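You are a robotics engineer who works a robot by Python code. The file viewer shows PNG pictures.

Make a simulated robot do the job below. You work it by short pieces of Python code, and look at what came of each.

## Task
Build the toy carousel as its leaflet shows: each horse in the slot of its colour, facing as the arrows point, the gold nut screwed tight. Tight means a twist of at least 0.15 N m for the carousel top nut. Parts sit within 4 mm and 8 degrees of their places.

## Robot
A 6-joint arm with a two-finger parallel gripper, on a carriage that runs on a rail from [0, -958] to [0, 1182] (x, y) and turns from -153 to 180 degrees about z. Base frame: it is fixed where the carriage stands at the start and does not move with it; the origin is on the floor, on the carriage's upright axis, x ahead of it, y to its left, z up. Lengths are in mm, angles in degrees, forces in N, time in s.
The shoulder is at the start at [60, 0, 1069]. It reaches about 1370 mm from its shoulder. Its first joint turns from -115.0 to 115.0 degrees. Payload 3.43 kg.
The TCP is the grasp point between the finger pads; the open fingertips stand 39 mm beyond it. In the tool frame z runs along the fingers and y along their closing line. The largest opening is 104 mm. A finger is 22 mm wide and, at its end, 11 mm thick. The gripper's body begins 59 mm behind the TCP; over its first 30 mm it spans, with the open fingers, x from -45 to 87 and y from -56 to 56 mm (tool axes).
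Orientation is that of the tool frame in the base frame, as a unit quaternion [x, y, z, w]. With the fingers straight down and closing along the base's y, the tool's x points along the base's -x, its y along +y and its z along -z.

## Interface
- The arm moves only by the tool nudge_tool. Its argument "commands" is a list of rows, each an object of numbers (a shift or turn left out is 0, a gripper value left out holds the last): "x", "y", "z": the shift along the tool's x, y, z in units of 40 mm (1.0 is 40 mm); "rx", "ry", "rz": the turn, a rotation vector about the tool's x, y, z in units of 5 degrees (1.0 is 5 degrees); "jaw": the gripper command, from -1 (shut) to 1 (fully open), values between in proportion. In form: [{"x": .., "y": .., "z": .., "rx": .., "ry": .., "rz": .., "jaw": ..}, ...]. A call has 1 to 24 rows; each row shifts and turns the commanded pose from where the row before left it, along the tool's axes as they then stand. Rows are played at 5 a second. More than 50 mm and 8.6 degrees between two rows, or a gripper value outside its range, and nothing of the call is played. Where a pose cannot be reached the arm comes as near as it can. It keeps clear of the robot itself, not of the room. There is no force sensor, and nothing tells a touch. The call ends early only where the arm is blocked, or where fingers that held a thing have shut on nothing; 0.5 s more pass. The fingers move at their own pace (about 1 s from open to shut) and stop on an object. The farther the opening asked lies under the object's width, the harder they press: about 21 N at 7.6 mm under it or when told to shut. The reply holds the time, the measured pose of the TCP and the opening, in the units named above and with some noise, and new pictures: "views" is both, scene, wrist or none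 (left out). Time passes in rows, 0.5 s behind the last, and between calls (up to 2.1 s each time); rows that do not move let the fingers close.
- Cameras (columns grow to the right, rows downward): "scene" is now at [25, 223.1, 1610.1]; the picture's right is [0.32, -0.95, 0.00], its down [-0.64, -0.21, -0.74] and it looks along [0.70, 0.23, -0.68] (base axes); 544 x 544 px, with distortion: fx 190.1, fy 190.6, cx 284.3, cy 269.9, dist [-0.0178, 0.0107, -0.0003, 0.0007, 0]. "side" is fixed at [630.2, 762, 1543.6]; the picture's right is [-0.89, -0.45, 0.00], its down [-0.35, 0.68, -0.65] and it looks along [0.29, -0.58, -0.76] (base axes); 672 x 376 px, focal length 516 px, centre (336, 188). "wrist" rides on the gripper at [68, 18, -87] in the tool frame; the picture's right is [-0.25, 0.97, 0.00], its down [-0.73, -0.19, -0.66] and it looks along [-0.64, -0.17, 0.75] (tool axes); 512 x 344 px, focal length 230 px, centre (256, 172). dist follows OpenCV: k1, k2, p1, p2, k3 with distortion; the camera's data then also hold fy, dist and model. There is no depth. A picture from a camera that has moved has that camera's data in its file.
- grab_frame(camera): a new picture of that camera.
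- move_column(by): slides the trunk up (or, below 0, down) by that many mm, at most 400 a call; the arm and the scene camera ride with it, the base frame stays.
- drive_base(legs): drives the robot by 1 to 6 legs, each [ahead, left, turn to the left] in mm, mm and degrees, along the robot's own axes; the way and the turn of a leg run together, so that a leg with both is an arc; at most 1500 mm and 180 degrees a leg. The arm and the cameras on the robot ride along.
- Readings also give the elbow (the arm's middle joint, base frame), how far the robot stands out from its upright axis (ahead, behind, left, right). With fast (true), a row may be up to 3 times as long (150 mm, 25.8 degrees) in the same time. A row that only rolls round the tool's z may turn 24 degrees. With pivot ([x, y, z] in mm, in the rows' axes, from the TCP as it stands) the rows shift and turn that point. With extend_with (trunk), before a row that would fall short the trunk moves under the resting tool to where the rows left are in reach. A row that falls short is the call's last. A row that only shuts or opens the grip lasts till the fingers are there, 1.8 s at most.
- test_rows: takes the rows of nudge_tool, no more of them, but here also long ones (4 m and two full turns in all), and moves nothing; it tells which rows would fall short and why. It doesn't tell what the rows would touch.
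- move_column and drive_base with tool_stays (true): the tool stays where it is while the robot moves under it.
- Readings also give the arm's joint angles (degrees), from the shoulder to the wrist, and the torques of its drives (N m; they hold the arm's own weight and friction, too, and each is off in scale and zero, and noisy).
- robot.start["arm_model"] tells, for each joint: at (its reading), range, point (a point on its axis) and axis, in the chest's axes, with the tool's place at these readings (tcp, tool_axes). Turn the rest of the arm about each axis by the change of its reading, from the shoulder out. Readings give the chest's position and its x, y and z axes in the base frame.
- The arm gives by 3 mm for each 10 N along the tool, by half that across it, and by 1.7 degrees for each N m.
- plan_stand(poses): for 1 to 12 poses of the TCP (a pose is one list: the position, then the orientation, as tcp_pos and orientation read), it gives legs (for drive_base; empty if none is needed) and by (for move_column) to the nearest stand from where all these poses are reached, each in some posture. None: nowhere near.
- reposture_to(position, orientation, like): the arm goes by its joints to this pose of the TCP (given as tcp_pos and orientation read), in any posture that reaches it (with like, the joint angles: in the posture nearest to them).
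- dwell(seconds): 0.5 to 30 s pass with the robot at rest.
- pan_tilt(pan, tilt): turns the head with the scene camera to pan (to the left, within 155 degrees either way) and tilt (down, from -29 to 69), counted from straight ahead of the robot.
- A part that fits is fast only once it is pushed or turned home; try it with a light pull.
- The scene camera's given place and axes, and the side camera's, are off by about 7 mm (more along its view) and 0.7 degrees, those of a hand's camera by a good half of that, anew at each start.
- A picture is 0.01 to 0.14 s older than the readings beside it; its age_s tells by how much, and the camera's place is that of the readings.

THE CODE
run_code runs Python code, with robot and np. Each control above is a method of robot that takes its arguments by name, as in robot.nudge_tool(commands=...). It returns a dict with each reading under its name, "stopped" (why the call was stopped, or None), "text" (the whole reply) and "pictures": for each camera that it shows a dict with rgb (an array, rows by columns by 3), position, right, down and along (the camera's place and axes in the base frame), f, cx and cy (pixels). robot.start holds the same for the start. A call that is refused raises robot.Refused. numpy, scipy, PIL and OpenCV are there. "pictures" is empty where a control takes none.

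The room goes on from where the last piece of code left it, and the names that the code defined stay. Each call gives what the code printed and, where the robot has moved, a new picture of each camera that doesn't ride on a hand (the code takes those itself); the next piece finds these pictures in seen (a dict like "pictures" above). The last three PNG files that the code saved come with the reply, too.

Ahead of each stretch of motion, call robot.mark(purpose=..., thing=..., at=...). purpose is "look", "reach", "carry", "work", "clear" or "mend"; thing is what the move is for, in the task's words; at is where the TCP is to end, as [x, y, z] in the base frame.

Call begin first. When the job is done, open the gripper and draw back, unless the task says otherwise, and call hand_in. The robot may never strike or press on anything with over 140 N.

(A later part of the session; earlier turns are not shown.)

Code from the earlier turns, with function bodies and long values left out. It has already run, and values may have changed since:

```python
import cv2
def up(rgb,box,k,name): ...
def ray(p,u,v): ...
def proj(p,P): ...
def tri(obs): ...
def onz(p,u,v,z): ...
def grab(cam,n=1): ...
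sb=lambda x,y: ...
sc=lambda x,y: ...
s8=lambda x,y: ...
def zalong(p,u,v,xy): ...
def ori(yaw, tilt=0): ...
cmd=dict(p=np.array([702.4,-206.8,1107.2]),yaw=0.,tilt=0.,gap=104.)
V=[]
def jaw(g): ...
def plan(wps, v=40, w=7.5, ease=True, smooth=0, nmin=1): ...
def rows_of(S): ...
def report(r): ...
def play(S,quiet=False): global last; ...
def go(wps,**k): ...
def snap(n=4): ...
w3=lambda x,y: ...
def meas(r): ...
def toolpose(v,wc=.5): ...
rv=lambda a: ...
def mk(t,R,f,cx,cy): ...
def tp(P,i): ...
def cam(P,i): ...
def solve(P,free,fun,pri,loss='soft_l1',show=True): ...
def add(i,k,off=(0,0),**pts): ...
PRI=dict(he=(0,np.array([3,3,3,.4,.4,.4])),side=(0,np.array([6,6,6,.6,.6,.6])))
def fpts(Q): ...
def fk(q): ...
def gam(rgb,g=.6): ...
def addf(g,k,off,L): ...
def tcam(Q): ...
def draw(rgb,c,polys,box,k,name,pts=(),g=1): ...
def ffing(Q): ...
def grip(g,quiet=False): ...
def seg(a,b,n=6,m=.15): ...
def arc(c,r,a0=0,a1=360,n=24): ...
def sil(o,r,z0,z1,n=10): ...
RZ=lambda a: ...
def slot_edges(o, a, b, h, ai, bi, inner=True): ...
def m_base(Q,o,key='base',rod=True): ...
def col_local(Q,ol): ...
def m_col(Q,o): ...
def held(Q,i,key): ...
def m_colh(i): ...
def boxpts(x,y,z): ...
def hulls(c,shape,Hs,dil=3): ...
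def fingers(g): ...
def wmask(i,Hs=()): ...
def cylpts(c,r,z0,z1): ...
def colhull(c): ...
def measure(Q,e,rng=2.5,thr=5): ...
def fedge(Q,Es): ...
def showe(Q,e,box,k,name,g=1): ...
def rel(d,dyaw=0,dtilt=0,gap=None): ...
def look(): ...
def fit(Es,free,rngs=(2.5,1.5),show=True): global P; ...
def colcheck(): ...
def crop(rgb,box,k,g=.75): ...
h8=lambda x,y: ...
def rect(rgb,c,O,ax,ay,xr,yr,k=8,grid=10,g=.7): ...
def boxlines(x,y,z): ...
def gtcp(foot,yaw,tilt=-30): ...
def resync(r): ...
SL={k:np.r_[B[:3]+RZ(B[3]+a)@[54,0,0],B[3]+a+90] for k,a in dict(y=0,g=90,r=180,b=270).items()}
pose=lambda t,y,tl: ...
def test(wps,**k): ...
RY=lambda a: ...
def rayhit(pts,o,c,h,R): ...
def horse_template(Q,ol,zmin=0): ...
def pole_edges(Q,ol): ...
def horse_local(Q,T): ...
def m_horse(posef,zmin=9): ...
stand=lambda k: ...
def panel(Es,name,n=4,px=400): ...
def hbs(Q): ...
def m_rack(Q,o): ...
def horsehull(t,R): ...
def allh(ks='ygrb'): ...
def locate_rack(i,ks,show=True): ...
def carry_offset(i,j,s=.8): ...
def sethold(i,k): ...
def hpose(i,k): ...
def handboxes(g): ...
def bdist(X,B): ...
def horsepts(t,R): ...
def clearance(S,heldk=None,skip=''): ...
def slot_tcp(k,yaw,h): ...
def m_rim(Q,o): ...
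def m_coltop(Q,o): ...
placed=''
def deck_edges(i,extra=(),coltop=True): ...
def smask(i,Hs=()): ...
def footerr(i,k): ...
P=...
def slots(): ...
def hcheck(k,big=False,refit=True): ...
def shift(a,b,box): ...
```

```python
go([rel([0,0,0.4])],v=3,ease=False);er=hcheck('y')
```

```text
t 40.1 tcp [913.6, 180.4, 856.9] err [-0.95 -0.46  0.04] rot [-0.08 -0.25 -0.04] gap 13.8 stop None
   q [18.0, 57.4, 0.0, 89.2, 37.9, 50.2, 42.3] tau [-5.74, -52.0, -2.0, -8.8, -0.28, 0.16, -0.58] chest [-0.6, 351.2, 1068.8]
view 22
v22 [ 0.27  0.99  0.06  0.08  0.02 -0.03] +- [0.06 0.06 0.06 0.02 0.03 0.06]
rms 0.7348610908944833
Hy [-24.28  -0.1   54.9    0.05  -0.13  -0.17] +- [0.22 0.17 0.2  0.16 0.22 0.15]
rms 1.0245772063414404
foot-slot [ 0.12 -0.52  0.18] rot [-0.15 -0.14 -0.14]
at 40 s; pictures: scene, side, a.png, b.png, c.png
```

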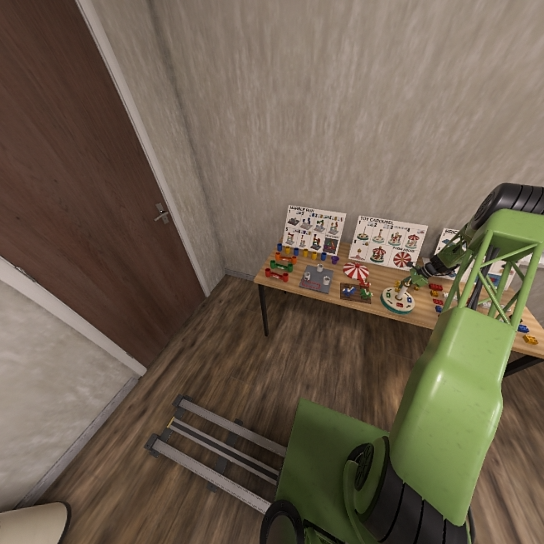

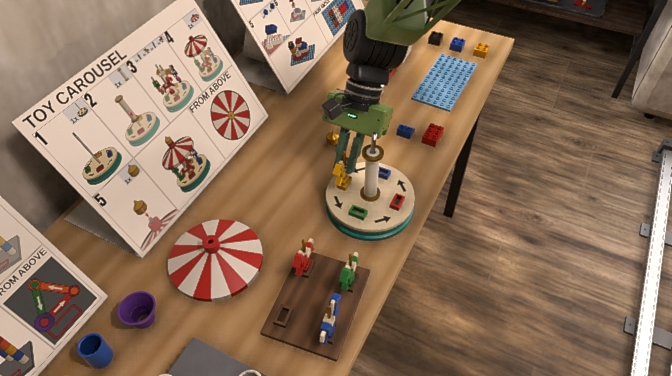

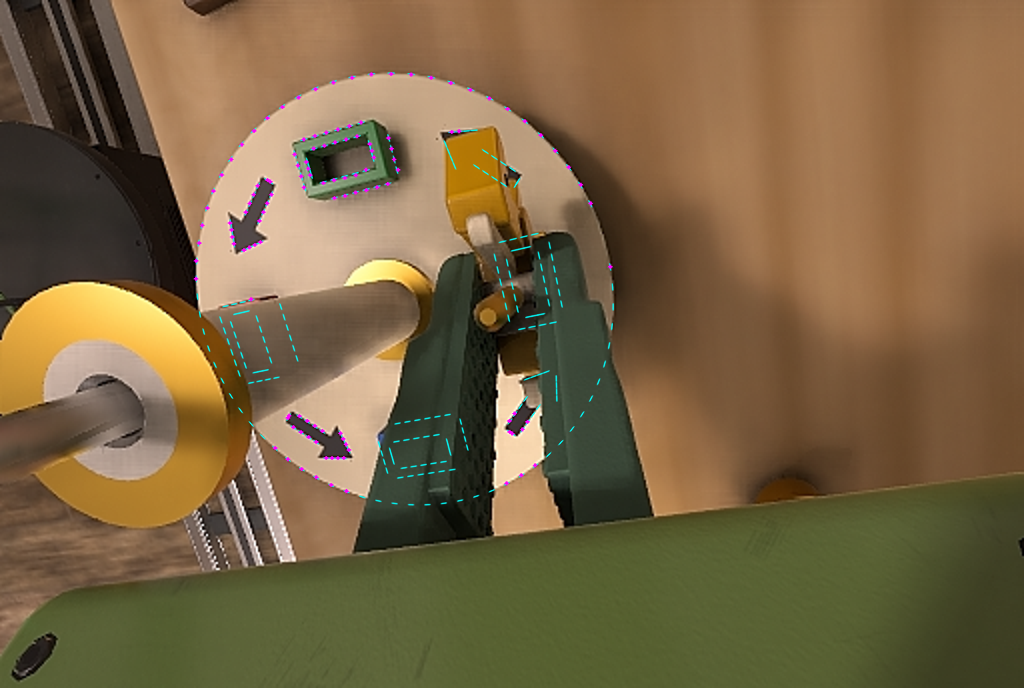

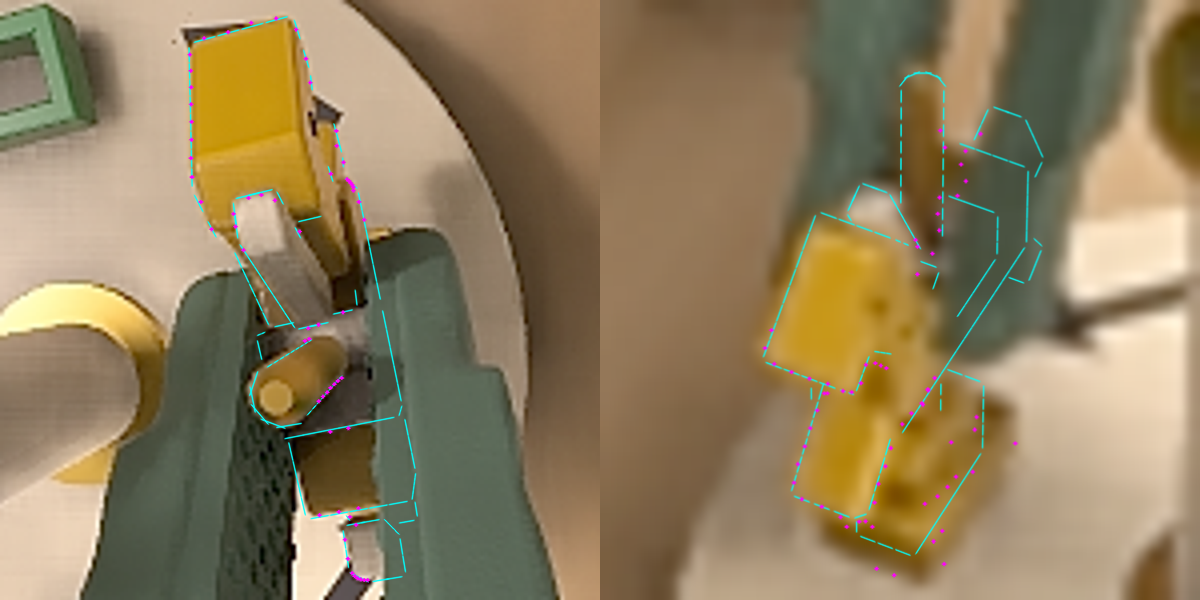

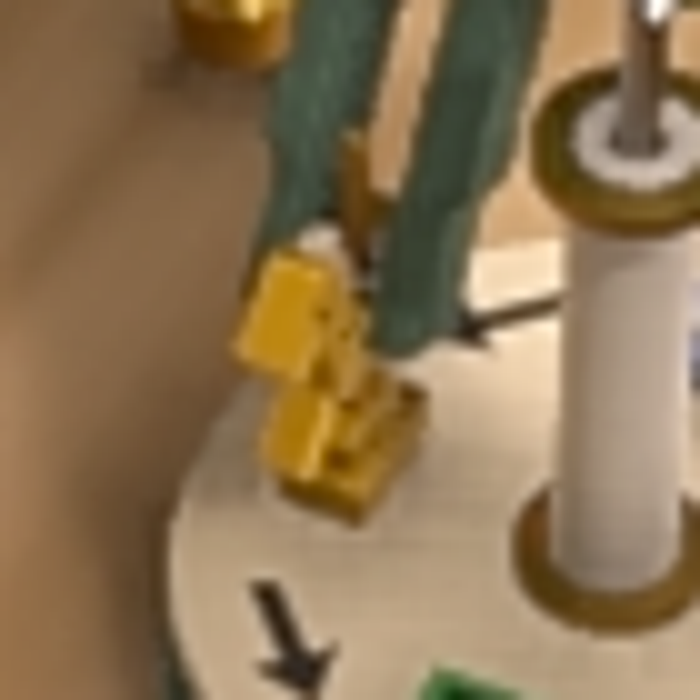

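```python
go([rel([0,0,-3])],v=3,ease=False)
robot.mark(purpose='clear',thing='yellow horse',at=(cmd['p']+[0,0,95]).tolist())
grip(27)
def released(k):
    global placed
    i=look();carry_offset(i,i-1,.6)
    P['h'+k]=SL[k].copy()-[0,0,1,0];placed+=k if k not in placed else ''
    Es=deck_edges(i,allh(k));fit(Es,['v%d'%i],show=False)
    P['fin']=np.array([0,0,-1.,0,0,0]);PRI['fin']=(P['fin'].copy(),np.array([2,2,2,3,3,3]))
    e=dict(i=i,rgb=V[i]['rgb'],m=m_horse(lambda Q:(SL[k][:3]+Q['fin'][:3],rv(Q['fin'][3:])@RZ(SL[k][3])),11),mask=wmask(i));fit([e],['fin'],(3,2,1.5))
    showe(P,e,(0,0,512,344),3,'a.png')
released('y')
```

```text
t 40.6 tcp [913.2, 181.1, 855.0] err [-1.35  0.24  1.14] rot [-0.08 -0.25 -0.04] gap 13.8 stop None
   q [18.0, 57.5, 0.0, 89.2, 38.0, 50.2, 42.2] tau [-5.84, -51.95, -1.16, -8.15, -0.2, 0.07, -0.45] chest [-0.6, 351.2, 1068.9]
t 41.2 tcp [914.0, 181.1, 855.0] err [-0.55  0.24  1.14] rot [ 0.   -0.32 -0.07] gap 26.8 stop None
   q [18.0, 57.6, 0.0, 89.2, 38.1, 50.1, 42.1] tau [-7.62, -52.92, -1.34, -8.27, -0.13, 0.01, -0.55] chest [-0.5, 351.2, 1068.8]
view 23
fin [ 0.18 -0.39 -1.74 -0.08 -0.04  0.06] +- [0.11 0.14 0.17 0.13 0.12 0.1 ]
rms 1.3133729245064556
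at 41 s; pictures: scene, side, a.png
```

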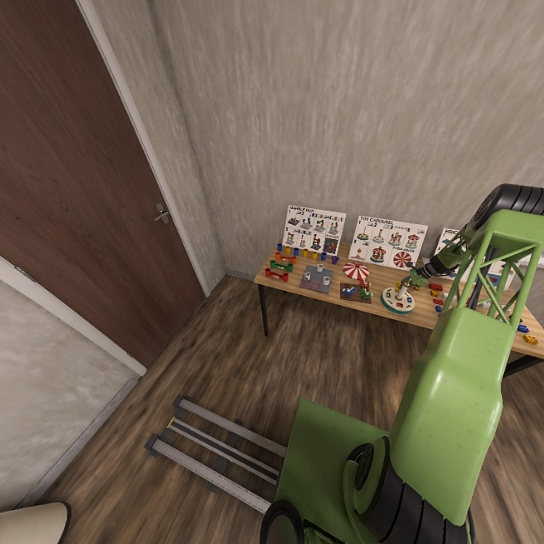

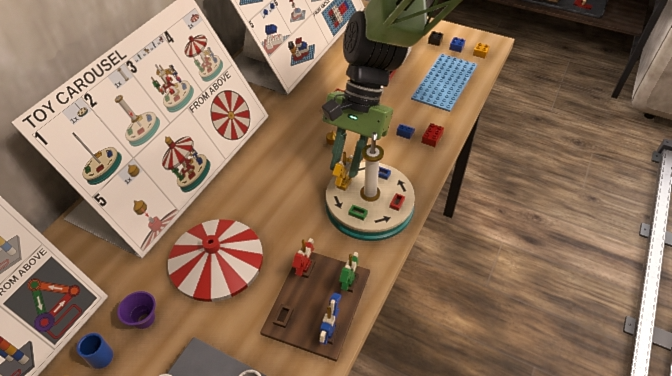

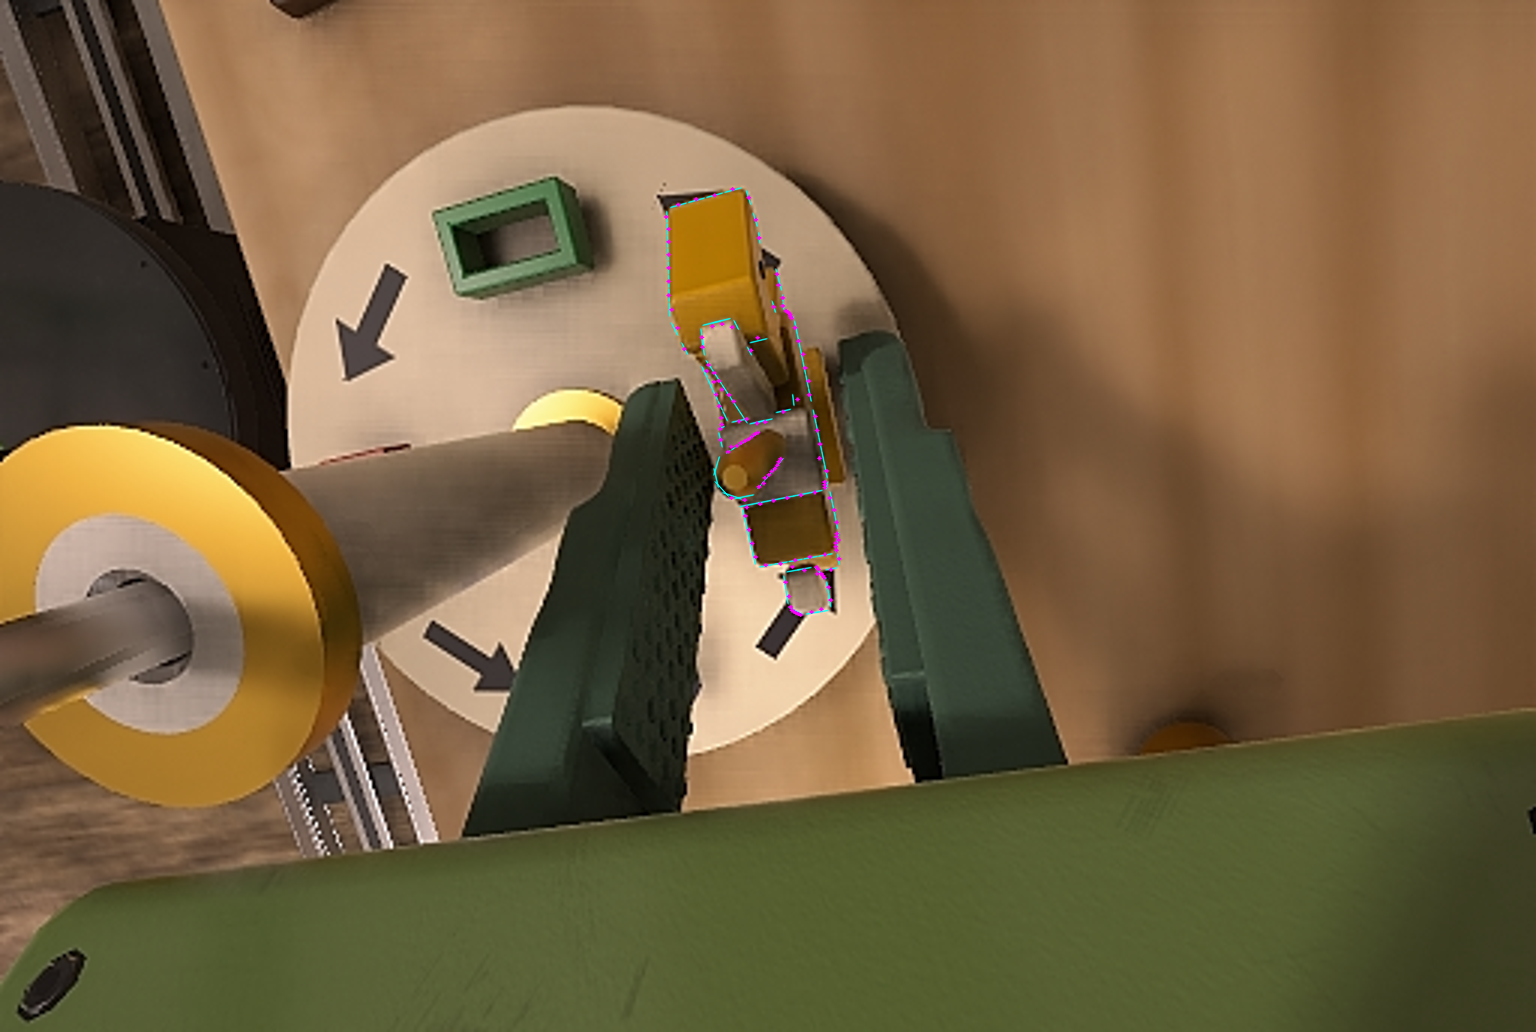

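```python
def safe_play(S,heldk=None,skip='',m=4):
    cl=clearance(S,heldk,skip);rows=rows_of(S if len(S)<=25 else np.r_[S[:-1:2],S[-1:]]);tx=robot.test_rows(commands=rows)['text'];print(len(S)-1,cl,tx)
    assert min(cl.values())>m and 'every row' in tx
    return play(S)
T=gtcp(P['hg'],-83);p0=cmd['p'].copy()
robot.mark(purpose='reach',thing='green horse',at=T.tolist())
S=plan([(p0+[0,0,50],cmd['yaw'],-30,27),(p0+[2,10,100],-89,-30,28),((900,300,958),-86,-30,32),(T+[0,0,60],-83,-30,34)],v=[25,35,40,40],smooth=.6)
safe_play(S)
i=look();PRI['v%d'%i]=(0,np.array([1.5,1.5,1.5,.1,.1,.1]));locate_rack(i,'gbr');print('to go',T-tp(P,i)[0])
showe(P,V[i]['Es'][1],(0,0,512,344),3,'a.png')
```

```text
11 {'rod': 11.4, 'col': 5.1, 'y': 5.2, 'g': 13.1, 'r': 39.8, 'b': 58.9} every row is in reach
t 43.9 tcp [816.6, 354.7, 891.4] err [-0.59 -1.18  0.77] rot [-0.25 -0.33 -0.2 ] gap 32.7 stop None
   q [7.5, 49.3, 0.0, 107.9, 47.1, 41.0, 34.5] tau [-5.47, -45.91, -1.91, -7.82, -0.49, 0.24, -0.58] chest [-0.6, 351.1, 1068.9]
view 24
v24 [ 0.32  1.74 -0.11 -0.05 -0.14  0.01] +- [0.07 0.08 0.09 0.06 0.05 0.03]
rms 1.2257298739407287
to go [  0.27  -0.57 -60.66]
at 44 s; pictures: scene, side, a.png
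```

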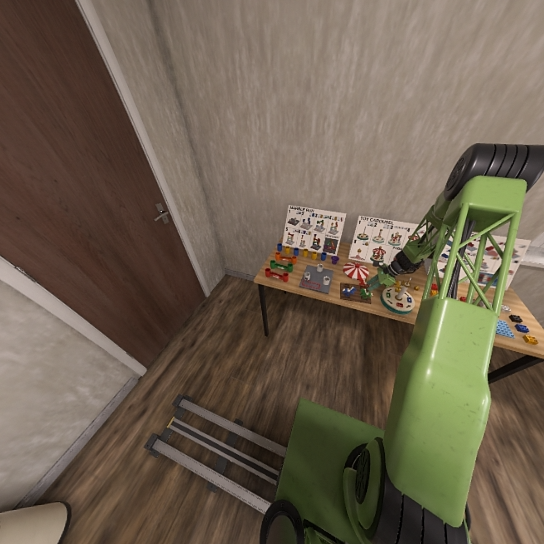

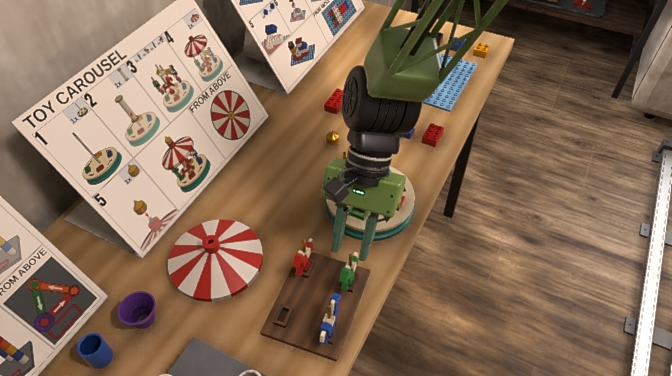

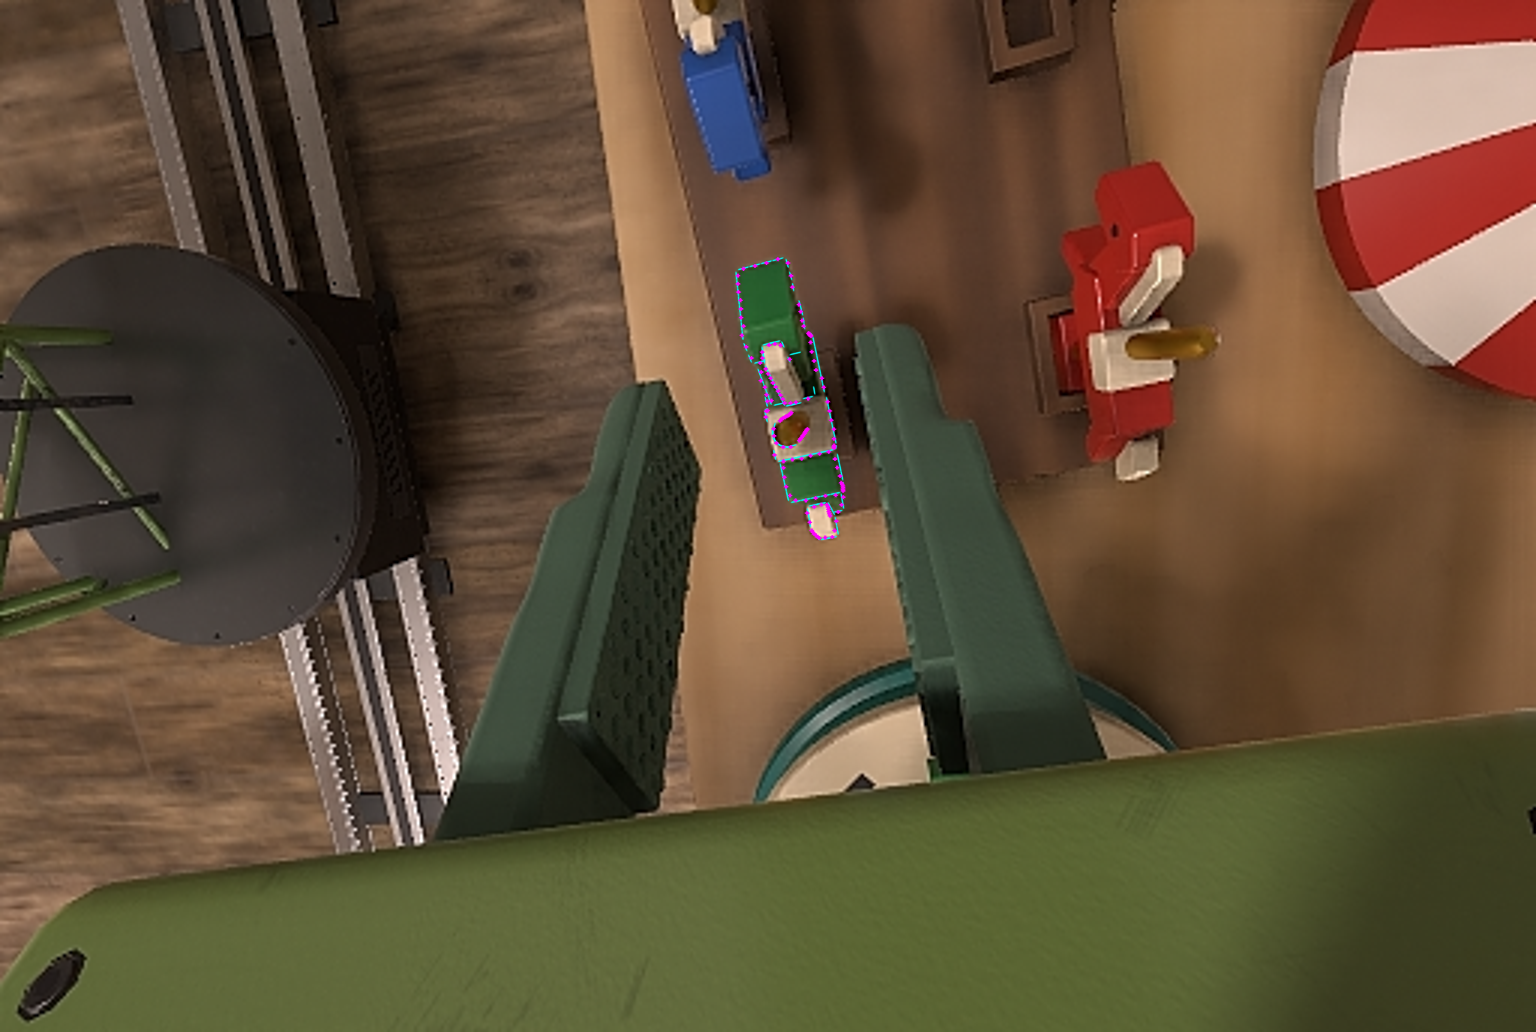

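```python
def pick(k,ks):
    d=T-tp(P,len(V)-1)[0]
    safe_play(plan([rel([d[0],d[1],d[2]+30],gap=31),rel(d,gap=27)],v=[25,18]))
    i=look();carry_offset(i,i-1);locate_rack(i,ks);d=T-tp(P,i)[0];print('to go',d)
    assert np.abs(d[:2]).max()<1.5 and abs(d[2])<2.2
    sethold(i,k);print('before',P['H'+k]);PRI['H'+k][0][1]=0;P['H'+k][1]=0
    grip(0);i=look();carry_offset(i,i-1)
    e=dict(i=i,rgb=V[i]['rgb'],m=m_horse(hpose(i,k)),mask=wmask(i));fit([e],['H'+k])
    showe(P,e,(0,0,512,344),3,'a.png',.8)
pick('g','gbr')
```

```text
4 {'rod': 29.1, 'col': 41.0, 'y': 76.2, 'g': 5.7, 'r': 41.4, 'b': 44.3} every row is in reach
t 45.0 tcp [818.6, 355.2, 827.6] err [ 1.14 -0.11 -2.37] rot [-0.1  -0.28 -0.36] gap 28.1 stop None
   q [7.5, 54.0, 0.0, 107.4, 50.9, 38.4, 29.5] tau [-5.86, -49.61, -1.51, -7.14, -0.33, 0.23, -0.81] chest [-0.4, 351.2, 1068.9]
view 25
v25 [-0.69  0.74  2.04 -0.06  0.06 -0.16] +- [0.03 0.03 0.07 0.05 0.05 0.02]
rms 1.8126285854613808
to go [-0.73 -0.07  0.99]
before [-23.11  -0.8   53.88   0.     0.     0.  ]
t 45.5 tcp [818.5, 355.3, 827.6] err [ 1.04 -0.01 -2.37] rot [-0.1  -0.28 -0.36] gap 14.2 stop None
   q [7.5, 54.0, 0.0, 107.4, 50.9, 38.3, 29.5] tau [-5.33, -48.21, -1.99, -7.14, -0.45, 0.29, -0.67] chest [-0.5, 351.2, 1068.8]
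view 26
Hg [-23.47   0.37  53.26  -0.2    0.34  -0.58] +- [0.18 0.17 0.18 0.15 0.17 0.15]
rms 1.0425331587922453
at 46 s; pictures: scene, side, a.png
```

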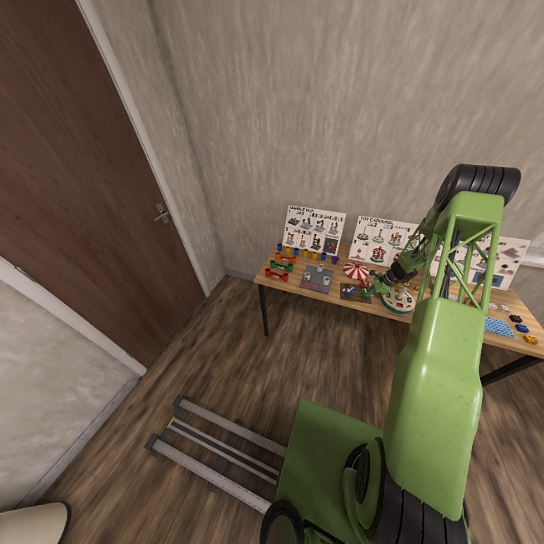

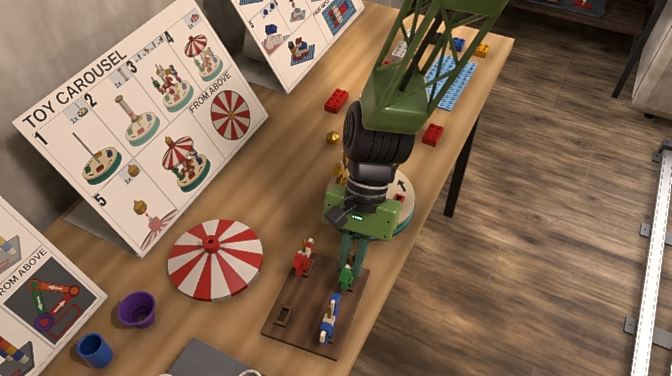

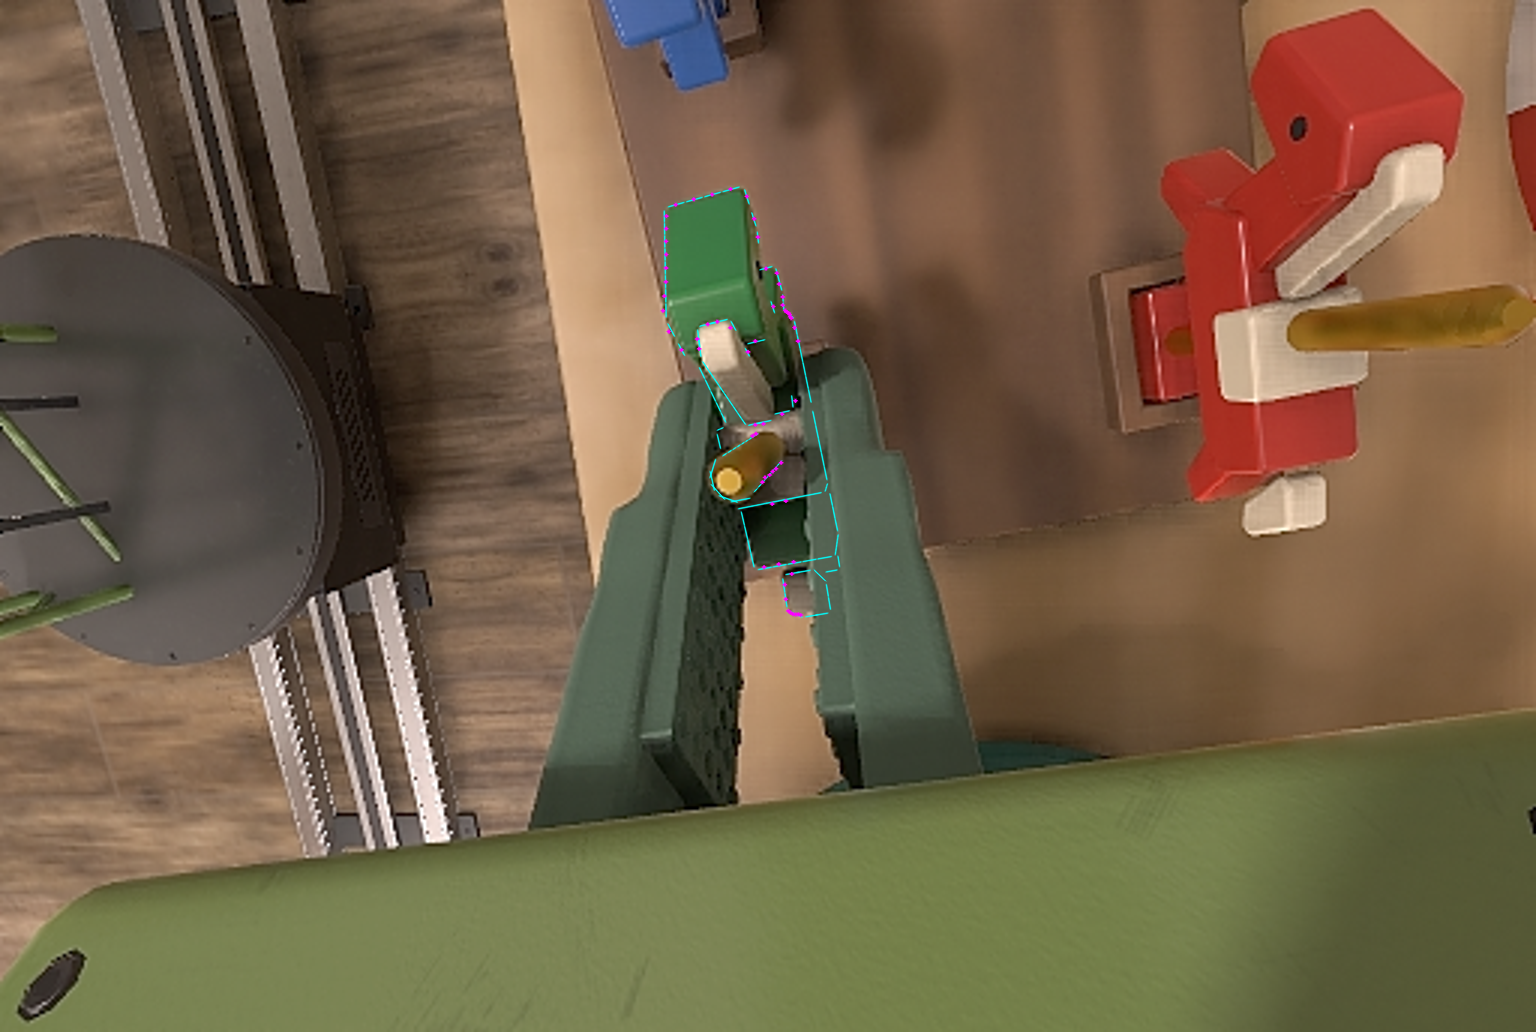

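```python
p0=cmd['p'].copy();yw=P['base'][3]+.2;A=slot_tcp('g',yw,0)
robot.mark(purpose='carry',thing='green horse',at=A.tolist())
S=plan([(p0+[0,0,24],-83,-30,0),(p0+[5,-15,95],-55,-30,0),(A+[0,12,85],yw,-30,0),(A+[0,0,60],yw,-30,0),(A+[0,0,18],yw,-30,0)],v=[12,40,40,30,22],w=8.3,smooth=.5)
safe_play(S,'g')
er=hcheck('g',True)
```

```text
16 {'rod': 10.4, 'col': 10.6, 'y': 14.7, 'r': 42.5, 'b': 21.7} every row is in reach
t 49.2 tcp [864.2, 240.8, 873.3] err [-1.65 -0.54  0.36] rot [-0.02 -0.2  -0.28] gap 14.2 stop None
   q [6.8, 57.4, 0.0, 85.9, -4.0, 66.2, -4.7] tau [-5.5, -52.93, -0.98, -9.19, -0.38, 0.21, -0.73] chest [-0.6, 351.2, 1068.9]
view 27
v27 [ 0.34 -0.18 -0.15 -0.05  0.01  0.09] +- [0.06 0.07 0.08 0.03 0.02 0.06]
rms 0.6860265367221456
Hg [-23.65   0.03  53.01   0.05   0.57  -0.84] +- [0.2  0.19 0.19 0.16 0.19 0.18]
rms 1.096562806793946
foot-slot [-0.7  -1.16 18.3 ] rot [-0.19 -0.49 -0.49]
at 49 s; pictures: scene, side, a.png, b.png, c.png
```

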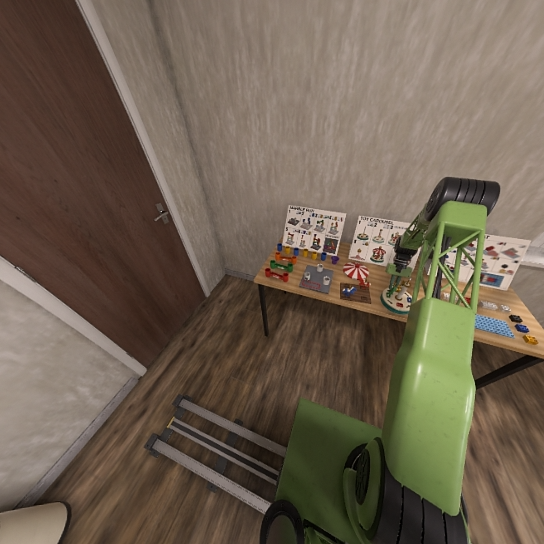

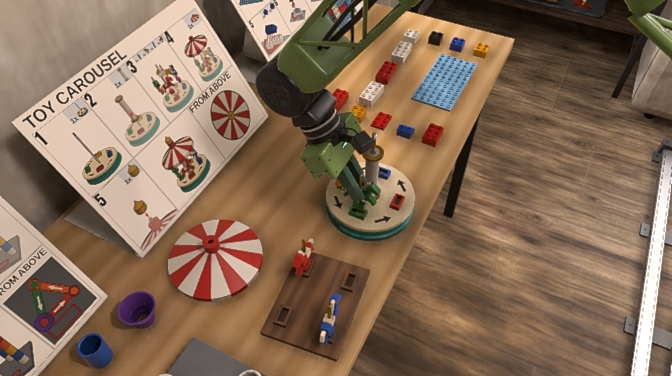

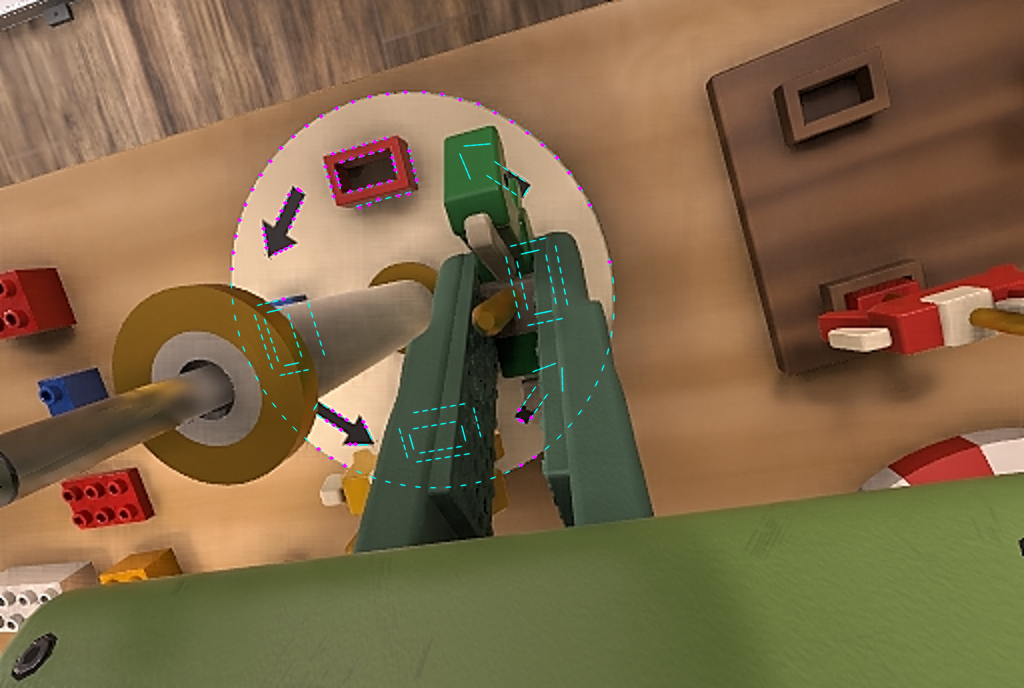

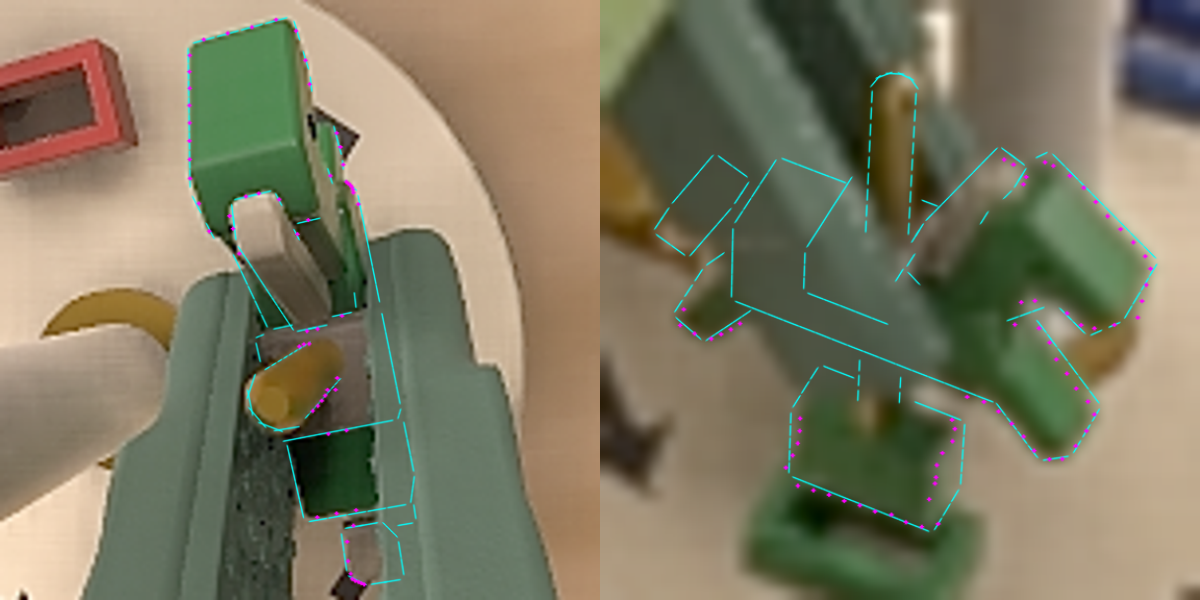

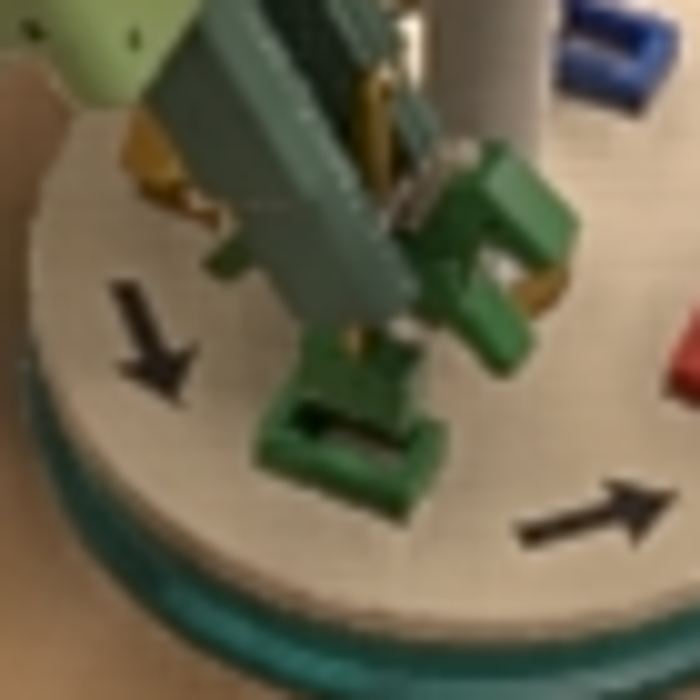

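```python
def insert(k,er,dyaw=0):
    robot.mark(purpose='work',thing=dict(g='green',r='red',b='blue')[k]+' horse',at=(cmd['p']-er-[0,0,1.6]).tolist())
    if np.abs(er[:2]).max()>.6:
        go([rel([-er[0],-er[1],11-er[2]],dyaw)],v=4,ease=False);er=hcheck(k);dyaw=0
    assert np.abs(er[:2]).max()<1.0
    go([rel([-er[0]*.8,-er[1]*.8,-1.5],dyaw),rel([-er[0]*.8,-er[1]*.8,4-er[2]],dyaw)],v=[1.8,3.5],ease=False);er=hcheck(k)
    assert er[2]<6.5
    go([rel([0,0,-4.4-er[2]])],v=4,ease=False);er=hcheck(k)
    return er
er=insert('g',er+[.3,0,0],.3)
```

```text
t 50.0 tcp [865.8, 242.5, 867.1] err [-0.45 -0.01  1.47] rot [ 0.1  -0.2  -0.14] gap 14.2 stop None
   q [6.7, 57.9, 0.0, 85.9, -4.2, 65.8, -4.9] tau [-5.43, -52.9, -1.92, -8.74, -0.32, 0.09, -0.71] chest [-0.5, 351.1, 1068.9]
view 28
v28 [ 0.06 -0.46 -0.63 -0.06  0.42 -0.05] +- [0.08 0.08 0.1  0.03 0.03 0.06]
rms 1.0458727902708924
Hg [-23.49  -0.19  53.28   0.09   0.34  -1.22] +- [0.2  0.18 0.18 0.17 0.19 0.15]
rms 1.0776865100070059
foot-slot [-0.12  0.03 11.52] rot [-0.2   0.21 -0.48]
t 50.9 tcp [866.1, 243.0, 857.4] err [-0.24  0.52 -0.71] rot [ 0.02 -0.34  0.  ] gap 14.2 stop None
   q [6.7, 58.4, 0.0, 85.8, -4.2, 65.3, -4.9] tau [-6.75, -53.59, -2.08, -9.42, -0.73, 0.43, -0.55] chest [-0.3, 351.2, 1068.8]
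view 29
v29 [-0.68 -0.98  0.86 -0.27 -0.03 -0.  ] +- [0.08 0.09 0.09 0.05 0.04 0.05]
rms 0.9502606035844144
Hg [-23.49  -0.22  53.21   0.17   0.39  -1.09] +- [0.2  0.16 0.18 0.14 0.19 0.17]
rms 1.0456132232292232
foot-slot [-0.14 -0.28  3.33] rot [-0.52 -0.22 -0.22]
t 51.5 tcp [866.5, 242.2, 852.7] err [ 0.16 -0.28  2.32] rot [-0.01 -0.2  -0.11] gap 14.2 stop None
   q [6.7, 58.8, 0.0, 85.6, -4.2, 65.2, -4.9] tau [-5.56, -47.79, -1.19, -8.28, -0.42, -0.71, -0.62] chest [-0.9, 351.2, 1069.0]
view 30
v30 [-1.2  -0.51  0.62 -0.09 -0.04  0.08] +- [0.05 0.06 0.05 0.02 0.02 0.05]
rms 0.6388895487052746
Hg [-23.57  -0.18  53.12   0.23   0.5   -0.83] +- [0.2  0.17 0.19 0.15 0.19 0.17]
rms 1.0547138282954294
foot-slot [-0.11 -0.35 -1.58] rot [-0.36 -0.38  0.02]
at 52 s; pictures: scene, side, a.png, b.png, c.png
```

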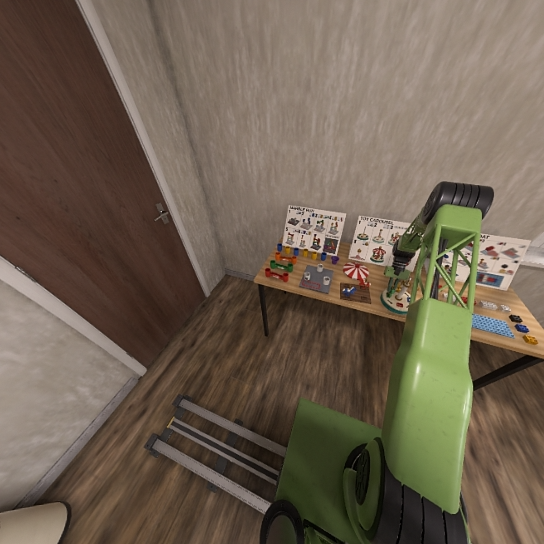

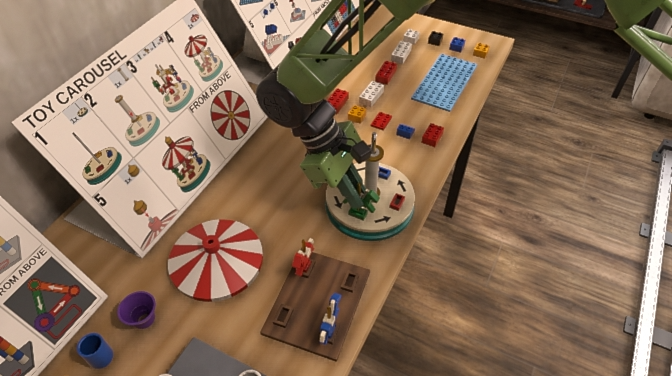

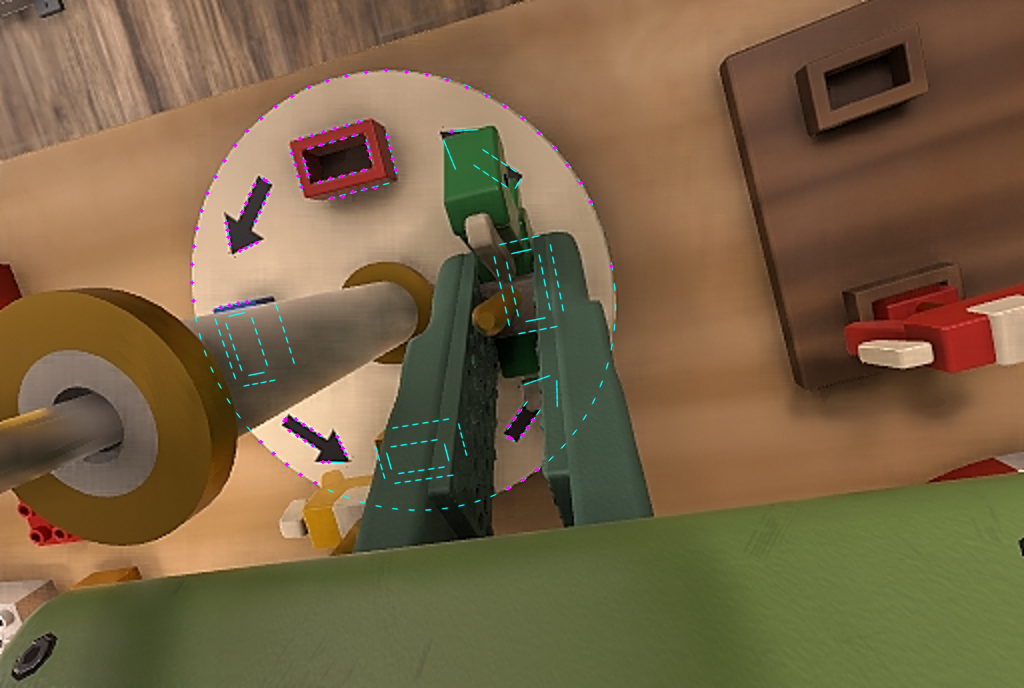

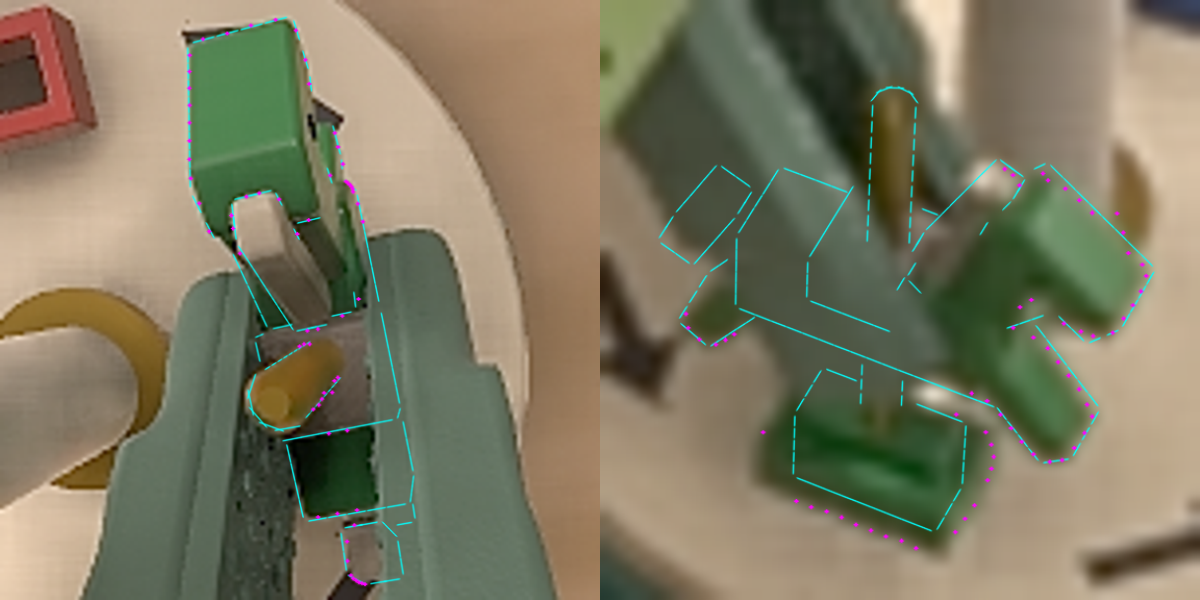

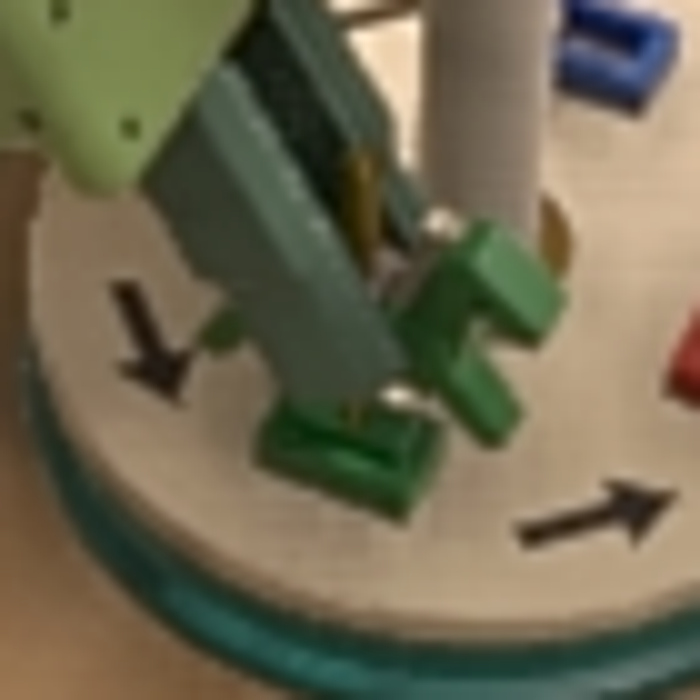

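```python
robot.mark(purpose='clear',thing='green horse',at=(cmd['p']+[0,0,80]).tolist())
go([rel([0,0,2],gap=27)]);released('g')
T=gtcp(P['hr'],97)+[0,0,.5];p0=cmd['p'].copy()
robot.mark(purpose='reach',thing='red horse',at=T.tolist())
S=plan([(p0+[0,0,50],cmd['yaw'],-30,27),(p0+[0,0,80],cmd['yaw'],-30,28),((885,320,940),55,-30,32),(T+[0,0,75],97,-30,34),(T+[0,0,60],97,-30,34)],v=[25,30,40,40,30],w=8.3,smooth=.5)
safe_play(S,m=3)
i=look();PRI['v%d'%i]=(0,np.array([1.5,1.5,1.5,.1,.1,.1]));locate_rack(i,'rb');print('to go',T-tp(P,i)[0])
showe(P,V[i]['Es'][1],(0,0,512,344),3,'b.png')
```

```text
t 52.3 tcp [865.1, 242.6, 851.5] err [-1.24  0.12 -0.88] rot [-0.01 -0.09 -0.11] gap 26.6 stop None
   q [6.7, 58.9, 0.0, 85.6, -4.2, 65.2, -4.8] tau [-5.16, -54.78, -1.82, -9.93, -0.46, 0.3, -0.72] chest [-0.6, 351.2, 1068.8]
view 31
fin [-0.13 -0.05 -1.72 -0.2  -0.65  0.23] +- [0.13 0.12 0.16 0.13 0.12 0.1 ]
rms 1.1635199007558976
17 {'rod': 11.1, 'col': 5.0, 'y': 10.9, 'g': 5.1, 'r': 14.7, 'b': 78.0} every row is in reach
t 56.2 tcp [893.4, 377.6, 892.5] err [-1.4  -0.7   0.91] rot [-0.14  0.05 -0.22] gap 32.8 stop None
   q [-9.3, 51.8, 0.0, 99.5, -49.2, 41.4, -46.3] tau [-5.37, -48.1, -1.33, -9.86, -0.9, 0.21, -0.72] chest [-0.7, 351.2, 1068.9]
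view 32
v32 [ 0.86 -0.35 -1.14  0.02  0.09  0.07] +- [0.08 0.08 0.13 0.06 0.05 0.03]
rms 0.90774852493513
to go [  0.55   1.05 -59.77]
at 56 s; pictures: scene, side, a.png, b.png
```

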